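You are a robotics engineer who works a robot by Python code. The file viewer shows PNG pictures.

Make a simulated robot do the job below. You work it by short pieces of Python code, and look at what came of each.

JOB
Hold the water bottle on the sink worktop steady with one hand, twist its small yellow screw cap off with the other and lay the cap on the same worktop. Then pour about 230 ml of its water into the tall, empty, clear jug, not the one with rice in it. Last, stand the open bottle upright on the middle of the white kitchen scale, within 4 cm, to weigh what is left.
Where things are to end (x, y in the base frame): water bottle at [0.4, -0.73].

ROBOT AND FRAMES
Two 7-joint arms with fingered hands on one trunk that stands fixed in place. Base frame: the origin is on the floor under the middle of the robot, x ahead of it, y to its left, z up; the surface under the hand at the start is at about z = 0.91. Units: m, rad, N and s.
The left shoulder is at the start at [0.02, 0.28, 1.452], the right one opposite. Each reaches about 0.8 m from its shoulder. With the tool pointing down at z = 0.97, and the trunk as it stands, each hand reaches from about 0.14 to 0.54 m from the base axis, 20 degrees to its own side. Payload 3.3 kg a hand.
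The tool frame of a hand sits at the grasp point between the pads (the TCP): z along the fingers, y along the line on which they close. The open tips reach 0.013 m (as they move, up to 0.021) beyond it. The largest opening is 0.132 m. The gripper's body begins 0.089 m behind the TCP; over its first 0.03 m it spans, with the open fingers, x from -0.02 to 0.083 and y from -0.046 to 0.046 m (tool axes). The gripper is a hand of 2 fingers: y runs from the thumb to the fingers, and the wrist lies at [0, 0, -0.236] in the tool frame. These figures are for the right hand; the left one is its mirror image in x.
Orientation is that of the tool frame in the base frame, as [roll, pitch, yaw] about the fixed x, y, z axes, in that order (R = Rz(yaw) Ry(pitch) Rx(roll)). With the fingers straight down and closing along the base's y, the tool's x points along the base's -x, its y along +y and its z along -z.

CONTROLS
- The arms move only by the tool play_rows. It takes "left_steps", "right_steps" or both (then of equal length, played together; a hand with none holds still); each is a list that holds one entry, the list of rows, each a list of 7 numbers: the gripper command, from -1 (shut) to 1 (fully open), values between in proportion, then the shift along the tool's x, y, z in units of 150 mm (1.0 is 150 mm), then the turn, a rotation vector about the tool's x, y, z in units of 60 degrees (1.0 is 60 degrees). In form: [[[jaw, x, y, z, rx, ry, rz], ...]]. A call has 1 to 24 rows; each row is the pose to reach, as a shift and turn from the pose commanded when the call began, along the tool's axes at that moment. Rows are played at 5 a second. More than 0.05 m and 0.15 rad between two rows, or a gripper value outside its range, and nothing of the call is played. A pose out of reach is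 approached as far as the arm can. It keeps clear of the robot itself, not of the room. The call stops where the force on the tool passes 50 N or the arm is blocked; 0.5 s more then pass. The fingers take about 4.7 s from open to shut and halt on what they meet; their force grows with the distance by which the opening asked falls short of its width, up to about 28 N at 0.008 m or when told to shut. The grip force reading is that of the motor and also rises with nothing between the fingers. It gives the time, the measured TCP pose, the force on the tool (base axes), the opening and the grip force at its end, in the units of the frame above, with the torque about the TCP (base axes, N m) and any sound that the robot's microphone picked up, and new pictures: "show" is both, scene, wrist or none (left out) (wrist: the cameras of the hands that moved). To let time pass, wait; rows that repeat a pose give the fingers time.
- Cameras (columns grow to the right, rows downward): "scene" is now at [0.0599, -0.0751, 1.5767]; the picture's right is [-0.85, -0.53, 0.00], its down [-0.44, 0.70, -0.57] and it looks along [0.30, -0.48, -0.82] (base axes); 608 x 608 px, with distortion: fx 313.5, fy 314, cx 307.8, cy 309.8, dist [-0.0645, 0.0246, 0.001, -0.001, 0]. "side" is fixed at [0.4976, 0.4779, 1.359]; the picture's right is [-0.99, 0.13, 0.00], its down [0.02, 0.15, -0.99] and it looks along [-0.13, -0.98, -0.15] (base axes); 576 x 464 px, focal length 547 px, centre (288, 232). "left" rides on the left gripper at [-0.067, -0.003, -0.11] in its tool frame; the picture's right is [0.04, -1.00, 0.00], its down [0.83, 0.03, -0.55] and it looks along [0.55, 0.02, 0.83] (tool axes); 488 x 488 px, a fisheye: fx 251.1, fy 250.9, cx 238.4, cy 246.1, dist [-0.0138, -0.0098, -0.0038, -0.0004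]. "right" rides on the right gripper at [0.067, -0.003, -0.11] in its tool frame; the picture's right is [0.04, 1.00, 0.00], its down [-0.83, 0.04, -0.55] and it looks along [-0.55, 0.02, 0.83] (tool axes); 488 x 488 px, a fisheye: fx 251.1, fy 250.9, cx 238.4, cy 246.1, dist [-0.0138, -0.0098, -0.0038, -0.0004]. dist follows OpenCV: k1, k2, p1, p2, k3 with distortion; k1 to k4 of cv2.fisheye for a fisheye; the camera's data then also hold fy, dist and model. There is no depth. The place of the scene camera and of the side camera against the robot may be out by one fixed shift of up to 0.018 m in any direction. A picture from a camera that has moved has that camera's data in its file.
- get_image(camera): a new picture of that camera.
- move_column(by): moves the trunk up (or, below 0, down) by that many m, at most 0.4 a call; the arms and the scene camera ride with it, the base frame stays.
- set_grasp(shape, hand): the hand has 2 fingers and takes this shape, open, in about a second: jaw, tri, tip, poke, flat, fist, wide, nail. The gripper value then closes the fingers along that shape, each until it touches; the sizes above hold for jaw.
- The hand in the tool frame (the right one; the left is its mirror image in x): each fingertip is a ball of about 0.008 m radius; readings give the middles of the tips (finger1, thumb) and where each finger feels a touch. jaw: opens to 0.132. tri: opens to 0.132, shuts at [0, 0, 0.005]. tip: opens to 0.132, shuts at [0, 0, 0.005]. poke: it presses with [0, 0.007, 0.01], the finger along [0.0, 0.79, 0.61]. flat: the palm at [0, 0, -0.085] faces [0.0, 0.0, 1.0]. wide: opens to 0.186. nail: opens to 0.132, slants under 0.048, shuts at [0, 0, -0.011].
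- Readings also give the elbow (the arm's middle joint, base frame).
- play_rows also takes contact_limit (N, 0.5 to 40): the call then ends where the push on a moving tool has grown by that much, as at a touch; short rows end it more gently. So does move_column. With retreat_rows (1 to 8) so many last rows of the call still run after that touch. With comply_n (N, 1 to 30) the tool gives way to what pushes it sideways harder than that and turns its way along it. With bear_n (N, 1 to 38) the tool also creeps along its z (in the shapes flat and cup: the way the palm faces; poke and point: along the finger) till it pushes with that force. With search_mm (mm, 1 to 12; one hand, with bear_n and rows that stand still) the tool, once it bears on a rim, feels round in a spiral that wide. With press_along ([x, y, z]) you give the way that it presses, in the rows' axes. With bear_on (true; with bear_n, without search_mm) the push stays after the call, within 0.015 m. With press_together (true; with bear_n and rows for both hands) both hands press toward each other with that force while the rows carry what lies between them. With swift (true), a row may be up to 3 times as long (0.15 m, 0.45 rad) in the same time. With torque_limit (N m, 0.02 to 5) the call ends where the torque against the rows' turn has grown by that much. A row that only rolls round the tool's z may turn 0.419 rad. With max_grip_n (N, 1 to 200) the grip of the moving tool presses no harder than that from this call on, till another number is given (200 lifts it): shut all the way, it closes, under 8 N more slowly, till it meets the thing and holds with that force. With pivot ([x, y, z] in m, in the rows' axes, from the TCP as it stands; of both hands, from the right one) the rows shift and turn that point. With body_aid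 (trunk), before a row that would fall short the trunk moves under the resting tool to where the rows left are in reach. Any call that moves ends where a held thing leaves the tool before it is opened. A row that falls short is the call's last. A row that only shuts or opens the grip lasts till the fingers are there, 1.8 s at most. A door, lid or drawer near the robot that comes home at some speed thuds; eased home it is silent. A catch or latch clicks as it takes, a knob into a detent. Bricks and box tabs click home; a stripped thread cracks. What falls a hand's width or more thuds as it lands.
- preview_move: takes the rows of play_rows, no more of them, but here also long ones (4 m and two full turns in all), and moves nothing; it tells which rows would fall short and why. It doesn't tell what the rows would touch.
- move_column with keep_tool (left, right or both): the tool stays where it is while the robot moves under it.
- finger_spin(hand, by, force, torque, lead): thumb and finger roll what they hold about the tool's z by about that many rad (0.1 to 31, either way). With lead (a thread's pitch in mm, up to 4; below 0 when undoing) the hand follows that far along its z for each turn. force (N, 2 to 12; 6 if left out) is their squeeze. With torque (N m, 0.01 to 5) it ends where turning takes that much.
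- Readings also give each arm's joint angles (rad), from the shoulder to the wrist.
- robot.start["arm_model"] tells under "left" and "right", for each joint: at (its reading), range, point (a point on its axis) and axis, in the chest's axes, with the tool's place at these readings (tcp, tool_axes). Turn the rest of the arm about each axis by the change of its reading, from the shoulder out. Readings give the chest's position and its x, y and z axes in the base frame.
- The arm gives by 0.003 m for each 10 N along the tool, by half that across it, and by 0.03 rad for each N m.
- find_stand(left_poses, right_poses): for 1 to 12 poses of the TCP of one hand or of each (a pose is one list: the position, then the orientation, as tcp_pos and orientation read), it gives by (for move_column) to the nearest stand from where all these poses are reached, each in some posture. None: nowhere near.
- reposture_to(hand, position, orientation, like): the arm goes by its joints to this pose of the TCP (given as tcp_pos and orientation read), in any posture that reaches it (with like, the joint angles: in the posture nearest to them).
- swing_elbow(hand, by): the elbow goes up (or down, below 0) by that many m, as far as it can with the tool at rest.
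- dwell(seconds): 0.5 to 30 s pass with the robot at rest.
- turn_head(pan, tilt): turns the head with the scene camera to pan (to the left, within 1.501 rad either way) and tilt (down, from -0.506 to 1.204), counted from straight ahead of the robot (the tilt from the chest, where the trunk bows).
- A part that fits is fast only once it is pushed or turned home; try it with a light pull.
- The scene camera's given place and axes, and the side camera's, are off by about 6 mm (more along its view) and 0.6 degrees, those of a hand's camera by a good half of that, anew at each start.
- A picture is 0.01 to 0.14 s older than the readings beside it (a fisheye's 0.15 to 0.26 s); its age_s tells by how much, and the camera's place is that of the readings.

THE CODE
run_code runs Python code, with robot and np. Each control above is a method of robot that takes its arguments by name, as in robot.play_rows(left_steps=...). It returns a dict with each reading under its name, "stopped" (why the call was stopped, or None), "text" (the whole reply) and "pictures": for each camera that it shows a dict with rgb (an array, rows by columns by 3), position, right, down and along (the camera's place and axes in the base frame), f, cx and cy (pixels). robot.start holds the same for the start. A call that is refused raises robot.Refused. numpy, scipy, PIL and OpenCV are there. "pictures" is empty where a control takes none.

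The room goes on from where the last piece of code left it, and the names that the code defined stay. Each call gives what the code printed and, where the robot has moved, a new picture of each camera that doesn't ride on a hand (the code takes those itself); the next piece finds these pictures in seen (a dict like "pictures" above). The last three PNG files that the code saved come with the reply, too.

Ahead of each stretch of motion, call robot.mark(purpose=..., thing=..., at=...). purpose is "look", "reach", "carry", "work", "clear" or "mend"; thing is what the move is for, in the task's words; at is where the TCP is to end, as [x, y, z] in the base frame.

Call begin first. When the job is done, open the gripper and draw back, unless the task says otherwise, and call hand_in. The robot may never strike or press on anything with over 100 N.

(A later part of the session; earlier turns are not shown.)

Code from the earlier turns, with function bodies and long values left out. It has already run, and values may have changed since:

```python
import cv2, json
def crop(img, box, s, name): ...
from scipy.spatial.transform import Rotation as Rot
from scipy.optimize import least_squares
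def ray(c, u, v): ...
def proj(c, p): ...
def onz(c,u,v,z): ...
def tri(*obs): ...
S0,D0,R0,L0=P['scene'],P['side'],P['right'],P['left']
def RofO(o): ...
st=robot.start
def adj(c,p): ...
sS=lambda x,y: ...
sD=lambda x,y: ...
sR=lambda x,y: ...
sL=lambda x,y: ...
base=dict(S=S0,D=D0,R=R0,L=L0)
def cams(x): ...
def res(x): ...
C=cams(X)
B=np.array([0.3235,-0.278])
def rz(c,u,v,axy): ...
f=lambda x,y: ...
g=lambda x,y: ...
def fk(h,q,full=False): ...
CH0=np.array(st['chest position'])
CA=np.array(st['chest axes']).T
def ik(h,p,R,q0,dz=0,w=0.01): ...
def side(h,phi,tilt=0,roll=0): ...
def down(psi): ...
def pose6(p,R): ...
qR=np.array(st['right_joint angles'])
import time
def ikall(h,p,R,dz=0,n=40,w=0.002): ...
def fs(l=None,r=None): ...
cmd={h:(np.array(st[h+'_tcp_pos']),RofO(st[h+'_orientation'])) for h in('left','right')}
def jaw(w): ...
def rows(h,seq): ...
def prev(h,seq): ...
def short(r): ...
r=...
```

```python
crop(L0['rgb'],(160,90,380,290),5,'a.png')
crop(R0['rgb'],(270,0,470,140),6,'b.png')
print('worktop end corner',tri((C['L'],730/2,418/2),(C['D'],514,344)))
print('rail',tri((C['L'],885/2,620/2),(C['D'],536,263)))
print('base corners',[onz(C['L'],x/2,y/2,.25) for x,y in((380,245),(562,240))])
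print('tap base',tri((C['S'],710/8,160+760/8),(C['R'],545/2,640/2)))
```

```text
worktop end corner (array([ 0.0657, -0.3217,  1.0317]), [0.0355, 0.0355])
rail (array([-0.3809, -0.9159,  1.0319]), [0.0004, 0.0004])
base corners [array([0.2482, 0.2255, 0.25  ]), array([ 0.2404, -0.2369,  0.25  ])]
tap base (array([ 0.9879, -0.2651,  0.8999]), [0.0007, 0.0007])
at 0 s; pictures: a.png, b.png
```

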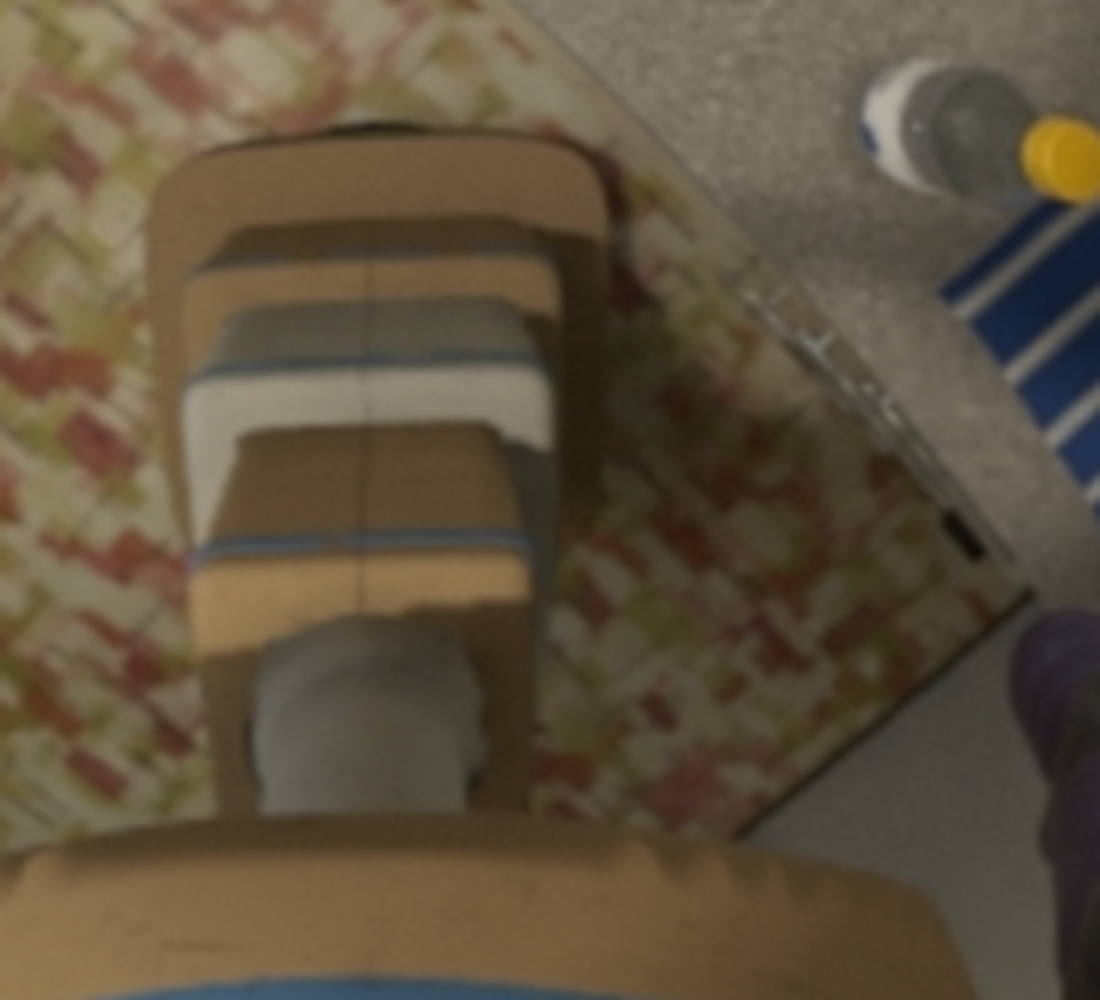

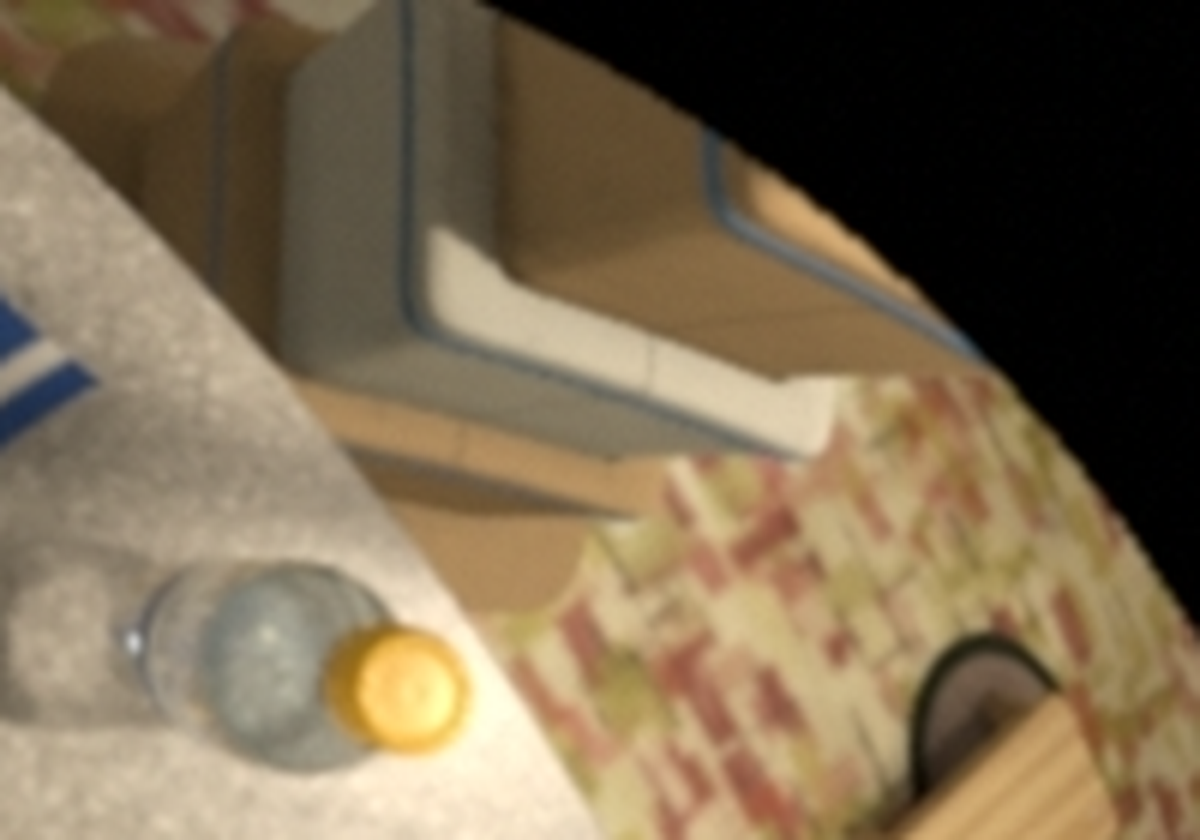

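```python
J=np.array([0.563,-0.337]); ZT=0.912
def up(p,dz): return np.array(p,float)-[0,0,dz]
dz=-.325
head=[(1,up([.386,-.408,1.155],dz),down(180)),(1,up([*B,1.152],dz),down(145)),(1,up([*B,1.125],dz),down(145)),
      (1,up([*B,1.126],dz),down(250)),(1,up([*B,1.127],dz),down(355)),(1,up([*B,1.128],dz),down(460)),(1,up([*B,1.15],dz),down(460))]
print(prev('right',head[:3])['text'])
print(short(prev('right',head)))
for lay in ((.40,-.39),(.41,-.42),(.44,-.22),(.45,-.53),(.17,-.33)):
    print(lay,short(prev('right',head[:3]+[(1,up([*B,1.152],dz),down(145)),(1,up([*lay,1.14],dz),down(145)),(1,up([*lay,1.0],dz),down(145)),(1,up([*lay,.925],dz),down(145))])))
lay=(.41,-.42)
h2=[(1,up([*lay,1.0],dz),down(180)),(1,up([*lay,.925],dz),down(270))]
for d2 in (-.325,-.2):
  for phi in (0,20,45,70):
    for roll in (0,180):
        R=side('right',phi,5,roll); p=np.array([*B,1.02])
        print(d2,phi,roll,short(prev('right',h2+[(1,up([.38,-.48,1.02],d2),down(300)),(1,up(p-.09*R[:,2],d2),R),(1,up(p,d2),R)])))
```

```text
right hand would fall short: row 1 (row 1: joint 3 at its end (1 is at the shoulder); short by 0.003 m and 0.0 rad; another posture of the arm reaches the last pose; with body_aid the robot looks for a place from which the rows are in reach)
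right fingertips at the last pose, as now bent (base frame): [[0.364, -0.216, 1.446], [0.279, -0.337, 1.446]]
right hand would fall short: row 1, 6, 7 (row 1: joint 3 at its end (1 is at the shoulder); short by 0.003 m and 0.0 rad; another posture of the arm reaches the last pose; with body_aid the robot looks for a place from which the r
(0.4, -0.39) right hand would fall short: row 1 (row 1: joint 3 at its end (1 is at the shoulder); short by 0.003 m and 0.0 rad; another posture of the arm reaches the last pose; with body_aid the robot looks for a place from which the rows ar
(0.41, -0.42) right hand would fall short: row 1, 5 (row 1: joint 3 at its end (1 is at the shoulder); short by 0.003 m and 0.0 rad; another posture of the arm reaches the last pose; with body_aid the robot looks for a place from which the rows
(0.44, -0.22) right hand would fall short: row 1, 5, 6, 7 (row 1: joint 3 at its end (1 is at the shoulder); short by 0.003 m and 0.0 rad; another posture of the arm reaches the last pose; with body_aid the robot looks for a place from which th
(0.45, -0.53) right hand would fall short: row 1, 5, 6 (row 1: joint 3 at its end (1 is at the shoulder); short by 0.003 m and 0.0 rad; another posture of the arm reaches the last pose; with body_aid the robot looks for a place from which the r
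(0.17, -0.33) right hand would fall short: row 1, 5, 6, 7 (row 1: joint 3 at its end (1 is at the shoulder); short by 0.003 m and 0.0 rad; the last pose is in reach with the trunk moved by -0.15 m; with body_aid the robot looks for a place from
-0.325 0 0 right hand would fall short: row 4, 5 (row 4: joint 3 at its end (1 is at the shoulder); short by 0.2 m and 3.927 rad; the last pose is in reach with the trunk moved by -0.35 m; with body_aid the robot looks for a place from which
-0.325 0 180 right hand would fall short: row 4, 5 (row 4: joint 1, 4 at its end (1 is at the shoulder); short by 0.117 m and 1.187 rad; the last pose is in reach with the trunk moved by -0.35 m; with body_aid the robot looks for a place from 
-0.325 20 0 right hand would fall short: row 4, 5 (row 4: joint 3 at its end (1 is at the shoulder); short by 0.177 m and 3.718 rad; the last pose is in reach with the trunk moved by -0.3 m; with body_aid the robot looks for a place from whic
-0.325 20 180 right hand would fall short: row 4, 5 (row 4: joint 1, 4 at its end (1 is at the shoulder); short by 0.074 m and 0.768 rad; the last pose is in reach with the trunk moved by -0.3 m; with body_aid the robot looks for a place from w
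-0.325 45 0 right hand would fall short: row 4, 5 (row 4: joint 3 at its end (1 is at the shoulder); short by 0.145 m and 3.421 rad; another posture of the arm reaches the last pose; with body_aid the robot looks for a place from which the ro
-0.325 45 180 right hand would fall short: row 5 (row 5: joint 1, 4 at its end (1 is at the shoulder); short by 0.032 m and 0.0 rad; another posture of the arm reaches the last pose; with body_aid the robot looks for a place from which the rows
-0.325 70 0 right hand would fall short: row 4, 5 (row 4: joint 3 at its end (1 is at the shoulder); short by 0.114 m and 3.089 rad; another posture of the arm reaches the last pose; with body_aid the robot looks for a place from which the ro
-0.325 70 180 every row is in reach
-0.2 0 0 right hand would fall short: row 4, 5 (row 4: joint 3, 5 at its end (1 is at the shoulder); short by 0.157 m and 3.107 rad; the last pose is in reach with the trunk moved by -0.45 m; with body_aid the robot looks for a place from 
-0.2 0 180 right hand would fall short: row 4, 5 (row 4: joint 4 at its end (1 is at the shoulder); short by 0.12 m and 1.222 rad; the last pose is in reach with the trunk moved by -0.45 m; with body_aid the robot looks for a place from whic
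-0.2 20 0 right hand would fall short: row 4, 5 (row 4: joint 3, 5 at its end (1 is at the shoulder); short by 0.151 m and 3.194 rad; another posture of the arm reaches the last pose; with body_aid the robot looks for a place from which the
-0.2 20 180 right hand would fall short: row 4, 5 (row 4: joint 1, 4 at its end (1 is at the shoulder); short by 0.053 m and 0.541 rad; another posture of the arm reaches the last pose; with body_aid the robot looks for a place from which the
-0.2 45 0 right hand would fall short: row 4, 5 (row 4: joint 3, 5 at its end (1 is at the shoulder); short by 0.127 m and 3.037 rad; another posture of the arm reaches the last pose; with body_aid the robot looks for a place from which the
-0.2 45 180 every row is in reach
-0.2 70 0 right hand would fall short: row 4, 5 (row 4: joint 3 at its end (1 is at the shoulder); short by 0.102 m and 2.793 rad; another posture of the arm reaches the last pose; with body_aid the robot looks for a place from which the ro
-0.2 70 180 right hand would fall short: row 4, 5 (row 4: joint 3, 5 at its end (1 is at the shoulder); short by 0.025 m and 0.314 rad; another posture of the arm reaches the last pose; with body_aid the robot looks for a place from which the
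at 0 s; pictures: scene, side
```

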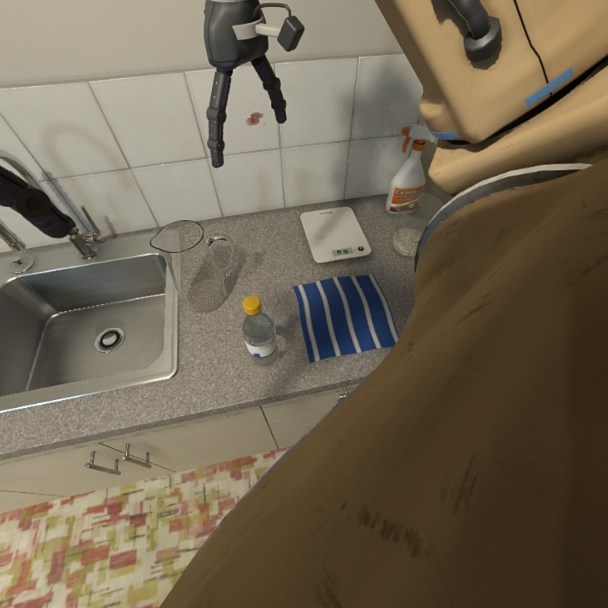

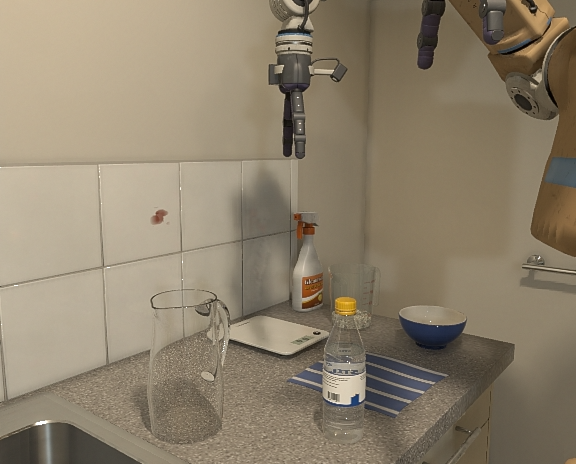

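```python
def W(h,q,dz=0):
    p,R,pts=fk(h,q,True); ch=CH0+[0,0,dz]
    return CA@p+ch, CA@R, CA@pts[3]+ch, CA@pts[5]+ch
def segd(p,a,b):
    t=np.clip((p-a)@(b-a)/max((b-a)@(b-a),1e-9),0,1); return np.linalg.norm(p-a-t*(b-a))
def showpath(h,qs,dz=0,n=6):
    a=W(h,qs[0],dz)[0]; b=W(h,qs[-1],dz)[0]
    for q0,q1 in zip(qs[:-1],qs[1:]):
        for s in np.linspace(0,1,n+1):
            p,R,e,w=W(h,q0+(q1-q0)*s,dz); print(round(s,2),'tcp',p.round(3),'z',R[:,2].round(2),'el',e.round(2),'wr',w.round(2),'dev',round(segd(p,a,b),3))
qN=ik('right',[*B,1.36],down(100),np.array([2.6,.55,-2.25,2,-1.2,.8,2.6]),0,.002); print(qN)
showpath('right',[qR,qN[0]],n=10)
print('plan i: lay -> pregrasp')
qa=ik('right',[.40,-.40,1.0],down(290),np.array([1.9,-.26,2.07,1.6,1.1,.3,0]),-.2,.002); print(qa)
R=side('right',45,5); 
qb=ik('right',np.array([*B,1.02])-.09*R[:,2],R,np.array([-.6,.58,.43,2,-.7,.5,2]),-.2,.002); print(qb)
showpath('right',[qa[0],qb[0]],-.2,n=10)
```

```text
(array([ 2.6387,  0.5824, -2.2118,  1.9963, -1.2652,  0.7849,  2.6441]), 0.0, 0.0, array([ 0.1572, -0.4215,  1.6685]))
0.0 tcp [ 0.38  -0.405  1.349] z [ 0.  0. -1.] el [ 0.22 -0.25  1.66] wr [ 0.38 -0.41  1.58] dev 0.0
0.1 tcp [ 0.292 -0.593  1.431] z [-0.   -0.37 -0.93] el [ 0.21 -0.27  1.67] wr [ 0.29 -0.51  1.65] dev 0.223
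0.2 tcp [ 0.109 -0.689  1.539] z [-0.25 -0.6  -0.76] el [ 0.2  -0.3   1.68] wr [ 0.17 -0.55  1.72] dev 0.436
0.3 tcp [-0.1   -0.65   1.643] z [-0.61 -0.56 -0.57] el [ 0.18 -0.31  1.69] wr [ 0.04 -0.52  1.78] dev 0.614
0.4 tcp [-0.253 -0.486  1.716] z [-0.87 -0.24 -0.43] el [ 0.17 -0.32  1.7 ] wr [-0.05 -0.43  1.82] dev 0.709
0.5 tcp [-0.286 -0.258  1.745] z [-0.9   0.21 -0.37] el [ 0.16 -0.33  1.7 ] wr [-0.07 -0.31  1.83] dev 0.721
0.6 tcp [-0.188 -0.053  1.723] z [-0.68  0.6  -0.43] el [ 0.16 -0.35  1.7 ] wr [-0.03 -0.2   1.82] dev 0.666
0.7 tcp [-0.003  0.053  1.656] z [-0.3   0.77 -0.57] el [ 0.16 -0.36  1.7 ] wr [ 0.07 -0.13  1.79] dev 0.551
0.8 tcp [0.19  0.029 1.557] z [ 0.04  0.65 -0.76] el [ 0.16 -0.38  1.69] wr [ 0.18 -0.12  1.74] dev 0.389
0.9 tcp [ 0.313 -0.101  1.449] z [ 0.16  0.34 -0.93] el [ 0.16 -0.4   1.68] wr [ 0.28 -0.18  1.67] dev 0.198
1.0 tcp [ 0.324 -0.278  1.36 ] z [-0.  0. -1.] el [ 0.16 -0.42  1.67] wr [ 0.32 -0.28  1.6 ] dev 0.0
plan i: lay -> pregrasp
(array([ 2.0502, -0.2198,  2.1235,  1.6706,  1.0884,  0.4224, -0.201 ]), 0.0, 0.0, array([ 0.2826, -0.2402,  1.3731]))
(array([-0.84  ,  0.5477,  0.8752,  2.1325, -0.9426,  0.6575,  2.1778]), 0.0, 0.0, array([-0.1455, -0.4505,  1.0808]))
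0.0 tcp [ 0.4 -0.4  1. ] z [ 0.  0. -1.] el [ 0.28 -0.24  1.37] wr [ 0.4  -0.4   1.24] dev 0.0
0.1 tcp [ 0.284 -0.519  0.935] z [-0.31 -0.24 -0.92] el [ 0.31 -0.26  1.3 ] wr [ 0.36 -0.46  1.15] dev 0.172
0.2 tcp [ 0.147 -0.621  0.943] z [-0.62 -0.44 -0.66] el [ 0.31 -0.29  1.22] wr [ 0.29 -0.52  1.1 ] dev 0.312
0.3 tcp [ 0.035 -0.693  1.025] z [-0.8  -0.56 -0.23] el [ 0.29 -0.31  1.14] wr [ 0.22 -0.56  1.08] dev 0.418
0.4 tcp [-0.014 -0.729  1.152] z [-0.76 -0.59  0.27] el [ 0.24 -0.33  1.07] wr [ 0.17 -0.59  1.09] dev 0.491
0.5 tcp [ 0.016 -0.726  1.278] z [-0.5  -0.51  0.7 ] el [ 0.18 -0.36  1.02] wr [ 0.13 -0.61  1.11] dev 0.52
0.6 tcp [ 0.109 -0.686  1.356] z [-0.07 -0.34  0.94] el [ 0.11 -0.38  0.99] wr [ 0.13 -0.61  1.13] dev 0.499
0.7 tcp [ 0.225 -0.616  1.355] z [ 0.39 -0.1   0.92] el [ 0.04 -0.4   0.98] wr [ 0.13 -0.59  1.14] dev 0.429
0.8 tcp [ 0.312 -0.527  1.277] z [0.73 0.18 0.66] el [-0.04 -0.42  1.  ] wr [ 0.14 -0.57  1.12] dev 0.306
0.9 tcp [ 0.329 -0.431  1.151] z [0.85 0.46 0.27] el [-0.1  -0.43  1.03] wr [ 0.13 -0.54  1.09] dev 0.149
1.0 tcp [ 0.26  -0.341  1.028] z [ 0.7   0.7  -0.09] el [-0.15 -0.45  1.08] wr [ 0.09 -0.51  1.05] dev 0.0
at 0 s; pictures: none, as the robot has not moved
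```

```python
def sync(r):
    global last
    last=r
    for h in('left','right'):
        if h+'_tcp_pos' in r: cmd[h]=(np.array(r[h+'_tcp_pos']),RofO(r[h+'_orientation']))
robot.mark(purpose='reach',thing='yellow screw cap',at=[float(B[0]),float(B[1]),1.128])
ps=pose6([*B,1.385],down(98))
try:
    r=robot.reposture_to(hand='right',position=ps[:3],orientation=ps[3:],like=[2.7,0.55,-2.25,1.95,-1.25,0.85,2.65])
    print(r['text']); sync(r)
except robot.Refused as e:
    print('refused',e)
```

```text
refused it found no way there; nothing moved
at 0 s; pictures: scene, side
```

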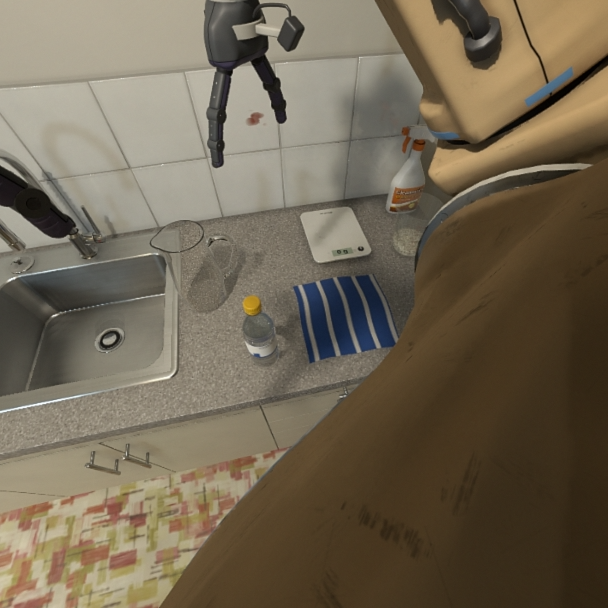

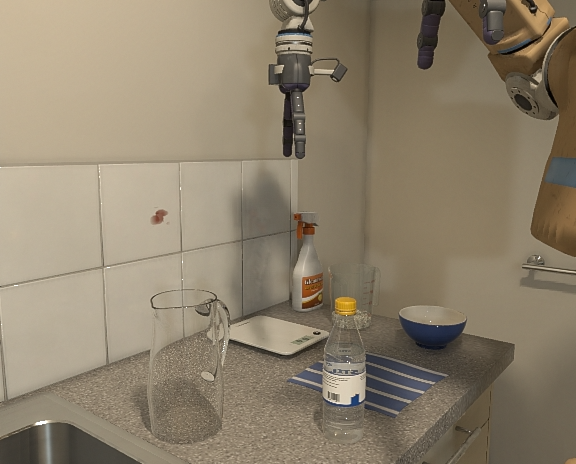

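```python
def rows(h,seq):
    p0,R0_=cmd[h]; out=[]; pv=np.zeros(3)
    for g,p,R in seq:
        v=Rot.from_matrix(R0_.T@R).as_rotvec(); a=np.linalg.norm(v)
        if a>1e-6:
            v=min([v*(a+2*np.pi*k)/a for k in(-2,-1,0,1)],key=lambda u:np.linalg.norm(u-pv))
        pv=v
        out.append([float(g)]+[float(x) for x in R0_.T@(np.array(p)-p0)/.15]+[float(x) for x in v/(np.pi/3)])
    return out
ok=lambda r:'every row' in r['text']
t=time.time()
zs=np.arange(1.41,1.515,.01)
print('z   ',zs.round(2))
for d in ((0,0),(-.004,0),(0,.004),(-.004,.004),(.004,0),(0,-.004),(.01,-.01),(.02,-.03),(.04,-.06),(.06,-.09),(.075,-.115)):
    print(d,''.join('#' if ok(prev('right',[(1,[*(B+d),1.465],down(150)),(1,[*(B+d),z],down(150))])) else '.' for z in zs))
for a in (150,145,140,135,130): print(a,short(prev('right',[(1,[*B,1.47],down(a)),(1,[*B,1.45],down(a))]))[:110])
for a in (440,450,460,470,480): print(a,short(prev('right',[(1,[*B,1.47],down(150)),(1,[*B,1.45],down(150)),(1,[*B,1.45],down(260)),(1,[*B,1.45],down(370)),(1,[*B,1.45],down(a)),(1,[*B,1.475],down(a))]))[:110])
print(time.time()-t)
```

```text
z    [1.41 1.42 1.43 1.44 1.45 1.46 1.47 1.48 1.49 1.5  1.51]
(0, 0) ...######..
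(-0.004, 0) ...######..
(0, 0.004) ...######..
(-0.004, 0.004) ....#####..
(0.004, 0) ...######..
(0, -0.004) ...######..
(0.01, -0.01) ..#######..
(0.02, -0.03) #########..
(0.04, -0.06) #########..
(0.06, -0.09) ########...
(0.075, -0.115) ######.....
150 every row is in reach
145 every row is in reach
140 every row is in reach
135 every row is in reach
130 right hand would fall short: row 1 (row 1: joint 1, 3, 7 at its end (1 is at the shoulder); short by 0.009 m a
440 every row is in reach
450 every row is in reach
460 every row is in reach
470 every row is in reach
480 every row is in reach
11.732501029968262
at 0 s; pictures: scene, side
```

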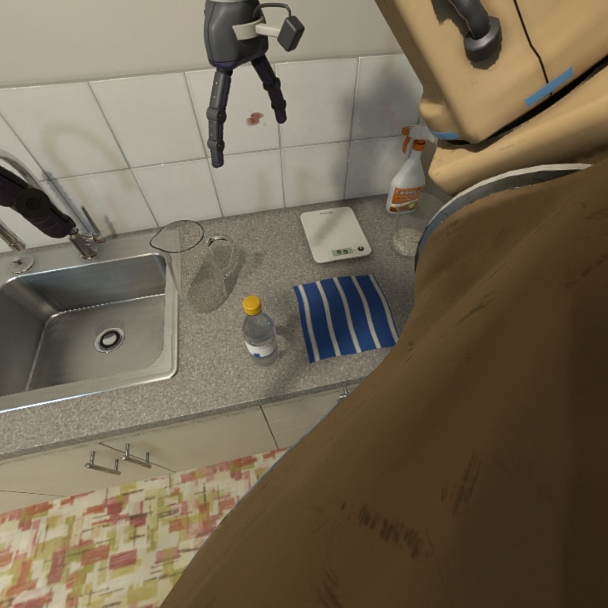

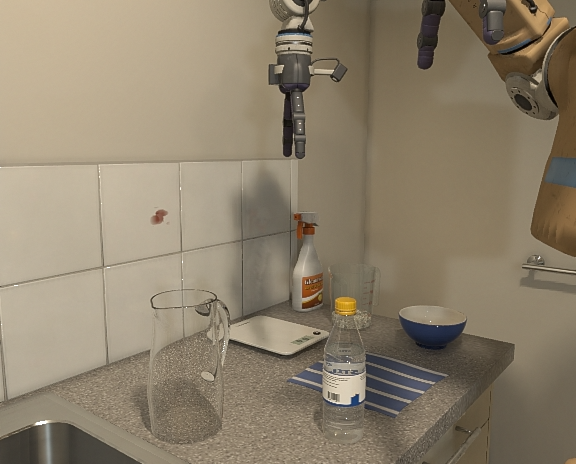

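```python
robot.mark(purpose='reach',thing='water bottle and its yellow screw cap',at=[float(B[0]),float(B[1]),1.128])
r=robot.move_column(by=-0.115,keep_tool='right'); print(r['text']); sync(r)
```

```text
time: 2.2
left_tcp_pos: [0.2838, -0.0289, 1.3323]
left_orientation: [3.141, 0.0, -3.141]
left_force: [-0.3, -0.6, -0.4]
left_moment: [0.0, 0.0, -0.03]
left_gripper_width: 0.1319
left_grip_force: 0.1
left_shape: jaw
left_fingertips: [[-0.0007, 0.0736, 0.0052], [-0.0005, -0.0753, 0.0045]]
left_joint angles: [2.833, -0.283, -2.101, 1.346, -0.661, 1.351, -1.161]
left_elbow: [0.1191, 0.1743, 1.5934]
right_tcp_pos: [0.3844, -0.4082, 1.3465]
right_orientation: [3.139, 0.001, -3.141]
right_force: [-0.1, -0.2, -0.5]
right_moment: [0.0, 0.02, -0.01]
right_gripper_width: 0.1318
right_grip_force: 0.0
right_shape: jaw
right_fingertips: [[0.0001, 0.0741, 0.0045], [0.0004, -0.0737, 0.0052]]
right_joint angles: [2.677, 0.086, 2.421, 1.211, 1.353, 1.321, 2.227]
right_elbow: [0.1715, -0.3222, 1.5839]
trunk travel left (down, up): [-0.618, 0.143]
chest position: [0.0045, -0.0017, 1.3367]
chest axes: [[1.0, 0.0, -0.0064], [0.0, 1.0, 0.0018], [0.0064, -0.0018, 1.0]]
head pan, tilt: [-1.014, 0.965]
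at 2 s; pictures: scene, side
```

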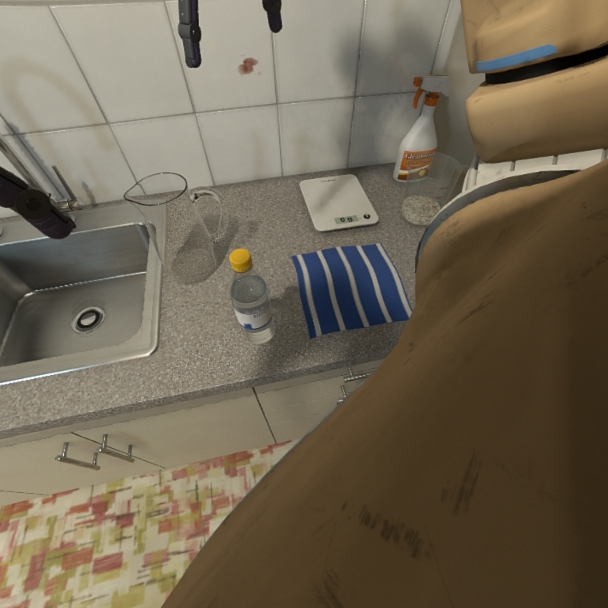

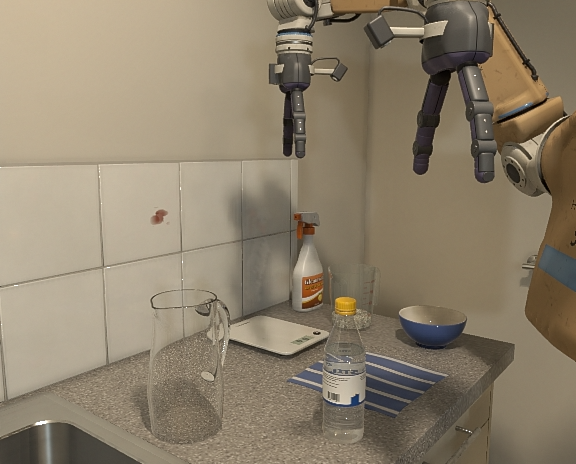

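```python
from scipy.interpolate import CubicSpline, PchipInterpolator
from scipy.spatial.transform import Slerp, RotationSpline
def ease(n,a=0.2):
    t=np.arange(1,n+1)/n; v=1/(1-a)
    return np.where(t<a,v*t*t/(2*a),np.where(t>1-a,1-v*(1-t)**2/(2*a),v*(t-a/2)))
def path(h,wps,n,g,a=0.2,ts=None):
    ps=[cmd[h][0]]+[np.array(w[0],float) for w in wps]; Rs=[cmd[h][1]]+[w[1] for w in wps]
    if ts is None:
        d=[max(np.linalg.norm(ps[i+1]-ps[i])/.04,Rot.from_matrix(Rs[i].T@Rs[i+1]).magnitude()/.14,1e-3) for i in range(len(wps))]
        ts=np.r_[0,np.cumsum(d)]/sum(d)
    s=np.clip(ease(n,a),0,ts[-1])
    P_=PchipInterpolator(ts,np.array(ps))(s); R_=Slerp(ts,Rot.from_matrix(Rs))(s).as_matrix()
    G=g if np.ndim(g) else [g]*n
    return list(zip(G,P_,R_))
def steps(h,seq):
    p,R=cmd[h]; a=b=0
    for g,p2,R2 in seq:
        a=max(a,np.linalg.norm(p2-p)); b=max(b,Rot.from_matrix(R.T@R2).magnitude()); p,R=p2,R2
    return round(a,3),round(b,3)
def brief(r,hs=('left','right')):
    for l in r['text'].split('\n'):
        if l.startswith(('chest axes','head pan','left_shape','right_shape')): continue
        if l.startswith('left_') and 'left' not in hs: continue
        if l.startswith('right_') and 'right' not in hs: continue
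        print(l)
def play(seqs,hs=None,**k):
    global last
    r=robot.play_rows(**{h+'_steps':[rows(h,s)] for h,s in seqs.items()},**k); last=r
    for h,s in seqs.items():
        m=(np.array(r[h+'_tcp_pos']),RofO(r[h+'_orientation']))
        if r['stopped'] or np.linalg.norm(m[0]-s[-1][1])>.008: cmd[h]=m; print('** resync',h)
        else: cmd[h]=(np.array(s[-1][1]),s[-1][2])
    print('stopped:',r['stopped']); brief(r,hs or tuple(seqs)); return r
def pv(seqs):
    print({h:steps(h,s) for h,s in seqs.items()})
    r=robot.preview_move(**{h+'_steps':[rows(h,s)] for h,s in seqs.items()}); print(r['text']); return 'fall short' not in r['text']
RL=side('left',-88,12); GL=np.array([*B,1.0])+.002*RL[:,2]
seqs={'left':path('left',[(GL-.075*RL[:,2]+[0,0,.209],RL)],19,jaw(.11)),
      'right':path('right',[([*B,1.367],down(145))],19,jaw(.055))}
if pv(seqs):
    r=play(seqs,show='wrist'); W1=r['pictures']
    crop(W1['right']['rgb'],(0,0,488,488),2,'a.png'); crop(W1['left']['rgb'],(0,0,488,488),2,'b.png')
```

```text
{'left': (np.float64(0.014), 0.129), 'right': (np.float64(0.01), 0.04)}
every row is in reach
left fingertips at the last pose, as now bent (base frame): [[0.393, -0.208, 1.225], [0.244, -0.213, 1.225]]
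right fingertips at the last pose, as now bent (base frame): [[0.365, -0.215, 1.362], [0.28, -0.337, 1.362]]
stopped: None
time: 7.0
left_tcp_pos: [0.318, -0.2057, 1.2255]
left_orientation: [-3.134, 1.365, 1.613]
left_force: [0.0, -0.8, -0.3]
left_moment: [0.0, -0.03, 0.02]
left_gripper_width: 0.1082
left_grip_force: 0.1
left_fingertips: [[-0.0003, 0.0616, 0.0064], [0.0005, -0.0633, 0.0042]]
left_joint angles: [1.892, -0.012, -2.204, 1.815, 0.436, -0.204, -2.925]
left_elbow: [0.3027, 0.2529, 1.4144]
right_tcp_pos: [0.3204, -0.2755, 1.3671]
right_orientation: [-3.137, 0.005, 2.531]
right_force: [-0.2, 0.1, -0.1]
right_moment: [0.01, 0.0, 0.0]
right_gripper_width: 0.0545
right_grip_force: 0.1
right_fingertips: [[0.0001, 0.0351, 0.0049], [0.0004, -0.036, 0.0054]]
right_joint angles: [2.953, -0.26, 2.557, 1.611, 1.368, 1.246, 2.985]
right_elbow: [0.1014, -0.2205, 1.6149]
left joints allow a turn about the tool's z of: [0.175, -6.283]
right joints allow a turn about the tool's z of: [0.0, -5.934]
trunk travel left (down, up): [-0.618, 0.143]
chest position: [0.0053, -0.0008, 1.3369]
at 7 s; pictures: scene, side, a.png, b.png
```

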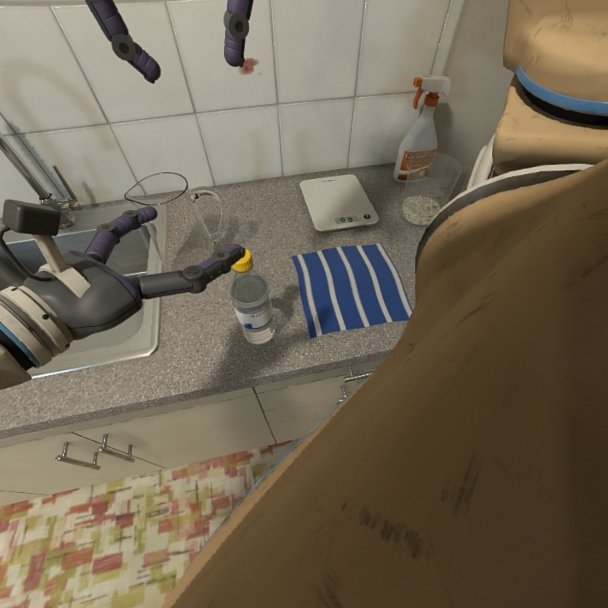

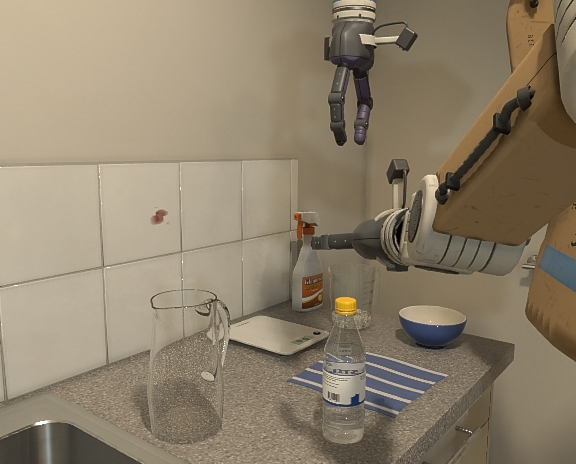

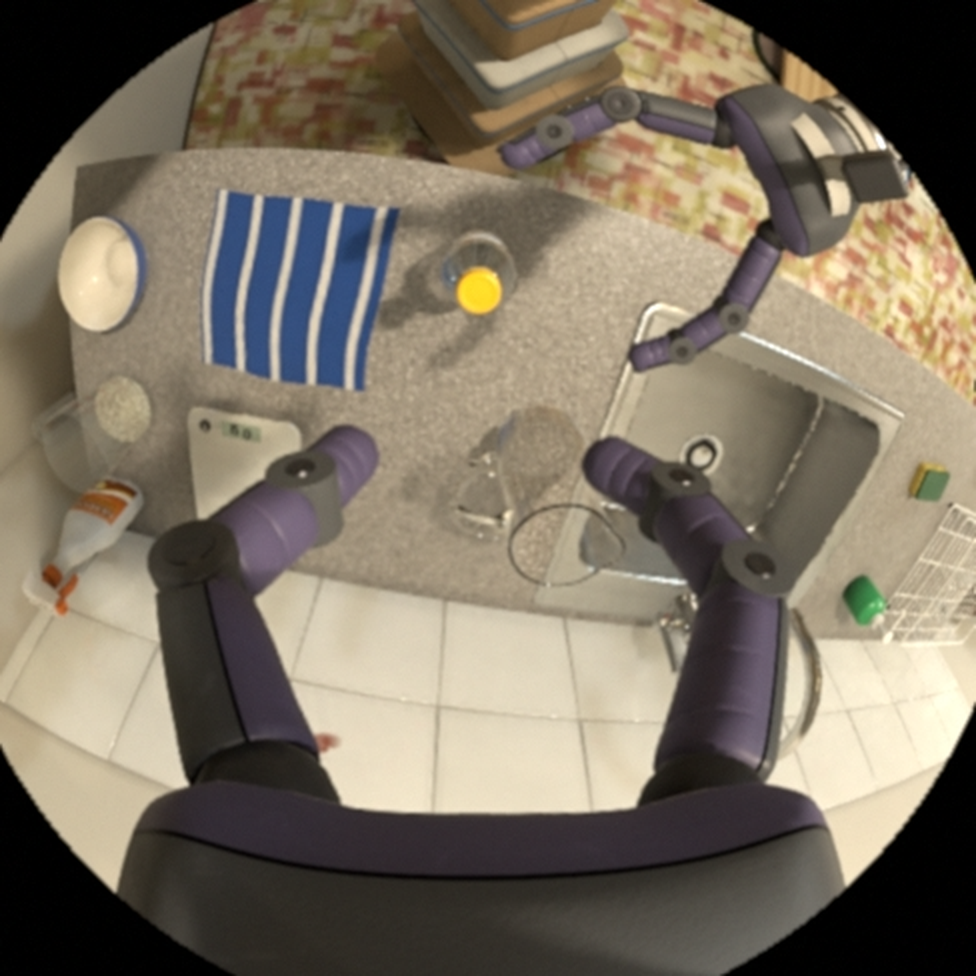

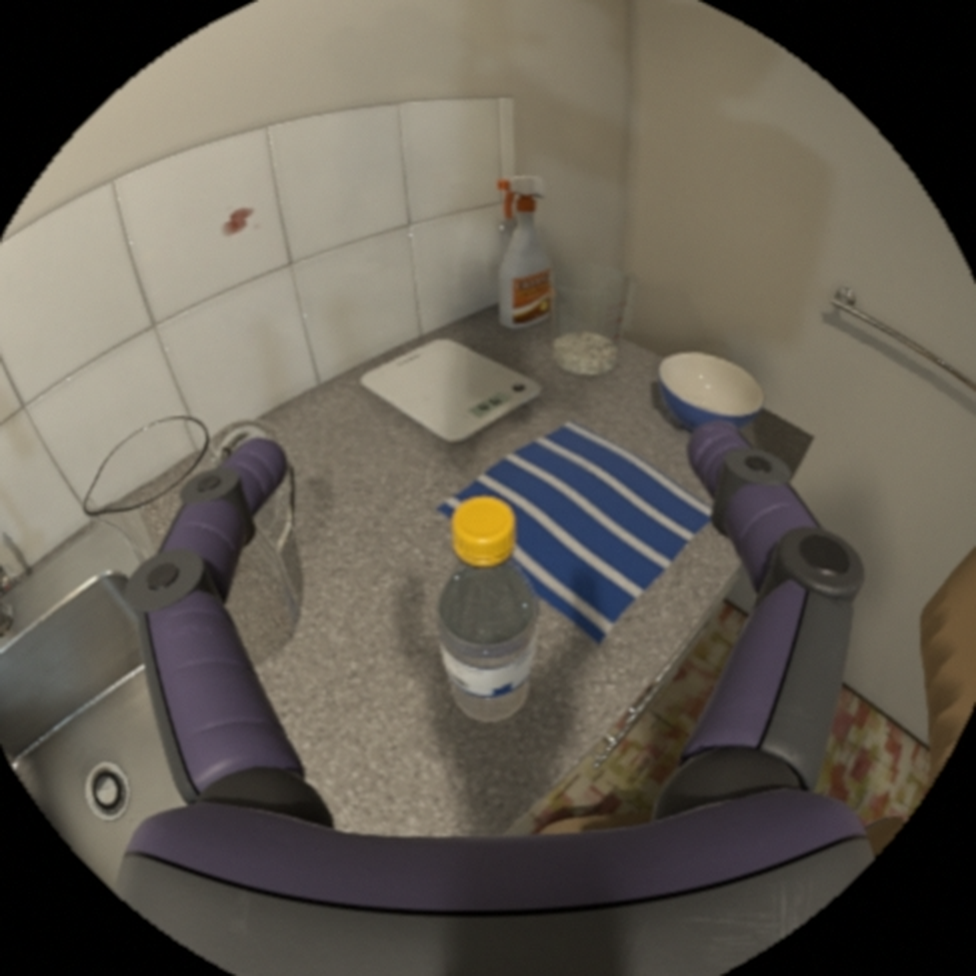

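```python
def axes(c): return np.array([c['right'],c['down'],c['along']]).T
CORR={}
for k,n in zip('SDRL',('scene','side','right','left')):
    A=axes(base[k]); CORR[n]=(A.T@(C[k]['position']-base[k]['position']), A.T@axes(C[k]))
def cal(n,c):
    A=axes(c); d=dict(c); d['position']=np.array(c['position'])+A@CORR[n][0]; A2=A@CORR[n][1]
    d['right'],d['down'],d['along']=A2.T; return d
R1,L1=cal('right',W1['right']),cal('left',W1['left'])
def ymask(c):
    hsv=cv2.cvtColor(np.asarray(c['rgb']).astype(np.uint8),cv2.COLOR_RGB2HSV).astype(int)
    return (hsv[...,0]>14)&(hsv[...,0]<32)&(hsv[...,1]>150)&(hsv[...,2]>95)
def cyl(c,xy,z0,z1,r):
    a=np.linspace(0,2*np.pi,60); ring=np.c_[xy[0]+r*np.cos(a),xy[1]+r*np.sin(a)]
    return proj(c,np.r_[np.c_[ring,np.full(60,z0)],np.c_[ring,np.full(60,z1)]])
def capblob(c,p,rad=30):
    m=ymask(c); u0,v0=proj(c,p)[0]; vv,uu=np.nonzero(m); k=np.hypot(uu-u0,vv-v0)<rad
    return np.array([uu[k].mean()+.5,vv[k].mean()+.5]),k.sum()
def capmodel(c,p):
    M=cv2.moments(cv2.convexHull(cyl(c,p[:2],p[2]-.02,p[2],.0156).astype(np.float32)))
    return np.array([M['m10']/M['m00'],M['m01']/M['m00']]),M['m00']
p0=np.array([*B,1.127])
views=[R1,L1,C['R'],C['L'],C['S'],C['D']]
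for c in views: print(capblob(c,p0),capmodel(c,p0))
s=least_squares(lambda p:np.concatenate([capblob(c,p0)[0]-capmodel(c,p)[0] for c in views]),p0,diff_step=1e-3); print(s.x,s.fun)
s=least_squares(lambda p:np.concatenate([capblob(c,p0)[0]-capmodel(c,p)[0] for c in views[:2]]),p0,diff_step=1e-3); print(s.x,s.fun)
# finger joints in tool frame
for h,c,pts in (('right',R1,[(750,565),(678,482),(613,467),(720,765),(190,548),(300,468),(348,455),(265,750)]),('left',L1,[(162,577),(207,482),(262,463),(822,552),(757,465),(716,448)])):
    Rt=RofO(last[h+'_orientation']); pt=np.array(last[h+'_tcp_pos'])
    for u,v in pts:
        o,d=ray(c,u/2,v/2); o=Rt.T@(o-pt); d=Rt.T@d
        print(h,(u,v),[(o+d*(x*np.sign(o[0])-o[0])/d[0])[1:] for x in (0,.009)])
```

```text
(array([239.1126, 145.6963]), np.int64(382)) (array([239.624, 146.177]), 412.0401790991891)
(array([241.8456, 266.1522]), np.int64(897)) (array([241.7283, 263.9936]), 946.4639663870912)
(array([332.7398, 113.7339]), np.int64(171)) (array([336.233 , 114.4725]), 460.62719192774966)
(array([373.1624, 121.859 ]), np.int64(234)) (array([373.2215, 121.6451]), 248.87108463293407)
(array([252.3852, 305.5444]), np.int64(270)) (array([252.9576, 305.3406]), 317.1207282168325)
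(array([345.1036, 306.3166]), np.int64(338)) (array([345.4845, 306.8269]), 374.0579507346265)
[ 0.3235 -0.2793  1.1243] [ 0.2406 -0.6246  0.0515  1.423  -1.9361 -0.4448  0.0296  0.3232 -1.2284 -0.1513 -0.1068 -2.0208]
[ 0.3234 -0.2787  1.1226] [-0.0592 -0.1418 -0.1043 -0.0238]
right (750, 565) [array([ 0.0588, -0.0393]), array([ 0.0501, -0.0494])]
right (678, 482) [array([ 0.0522, -0.0062]), array([ 0.0444, -0.021 ])]
right (613, 467) [array([ 0.0354, -0.    ]), array([ 0.03  , -0.0157])]
right (720, 765) [array([ 0.035, -0.084]), array([ 0.0297, -0.0879])]
right (190, 548) [array([-0.0613, -0.0397]), array([-0.053 , -0.0498])]
right (300, 468) [array([-0.0454, -0.006 ]), array([-0.0394, -0.0209])]
right (348, 455) [array([-0.0342,  0.0012]), array([-0.0298, -0.0147])]
right (265, 750) [array([-0.03  , -0.0819]), array([-0.0261, -0.086 ])]
left (162, 577) [array([ 0.0724, -0.0413]), array([ 0.0623, -0.0507])]
left (207, 482) [array([ 0.0791, -0.0015]), array([ 0.0681, -0.0164])]
left (262, 463) [array([0.0643, 0.0076]), array([ 0.0554, -0.0086])]
left (822, 552) [array([-0.0749, -0.0398]), array([-0.0647, -0.0494])]
left (757, 465) [array([-0.0754, -0.0021]), array([-0.0651, -0.0169])]
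left (716, 448) [array([-0.0662,  0.0077]), array([-0.0571, -0.0084])]
at 7 s; pictures: none, as the robot has not moved
```

```python
B=np.array([0.3235,-0.2787])
r=robot.move_column(by=-0.217); brief(r); sync(r)
def pic(n):
    r=robot.get_image(camera=n); return cal(n,r['pictures'][n])
R2,L2=pic('right'),pic('left')
crop(R2['rgb'],(0,0,488,488),2,'a.png'); crop(L2['rgb'],(0,0,488,488),2,'b.png')
p0=np.array([*B,1.124])
print(capblob(R2,p0,60),capmodel(R2,p0))
```

```text
time: 10.1
left_tcp_pos: [0.3173, -0.2051, 1.0093]
left_orientation: [-3.136, 1.366, 1.612]
left_force: [0.2, -1.0, -0.2]
left_moment: [-0.03, 0.0, 0.0]
left_gripper_width: 0.1082
left_grip_force: 0.0
left_fingertips: [[-0.0003, 0.0616, 0.0064], [0.0005, -0.0633, 0.0042]]
left_joint angles: [1.836, 0.054, -2.056, 1.859, 0.283, -0.215, -3.018]
left_elbow: [0.3188, 0.2689, 1.1712]
right_tcp_pos: [0.3264, -0.2763, 1.1437]
right_orientation: [-3.131, -0.016, 2.534]
right_force: [-0.2, -0.5, 0.2]
right_moment: [-0.02, -0.02, 0.0]
right_gripper_width: 0.0545
right_grip_force: 0.1
right_fingertips: [[0.0001, 0.0351, 0.0049], [0.0004, -0.036, 0.0054]]
right_joint angles: [2.965, -0.298, 2.48, 1.623, 1.457, 1.206, 2.998]
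right_elbow: [0.1123, -0.2118, 1.3927]
trunk travel left (down, up): [-0.401, 0.36]
chest position: [0.0138, -0.0009, 1.1215]
(array([237.5179, 209.7066]), np.int64(2289)) (array([232.7194, 210.5095]), 2497.6783320703544)
at 10 s; pictures: scene, side, a.png, b.png
```

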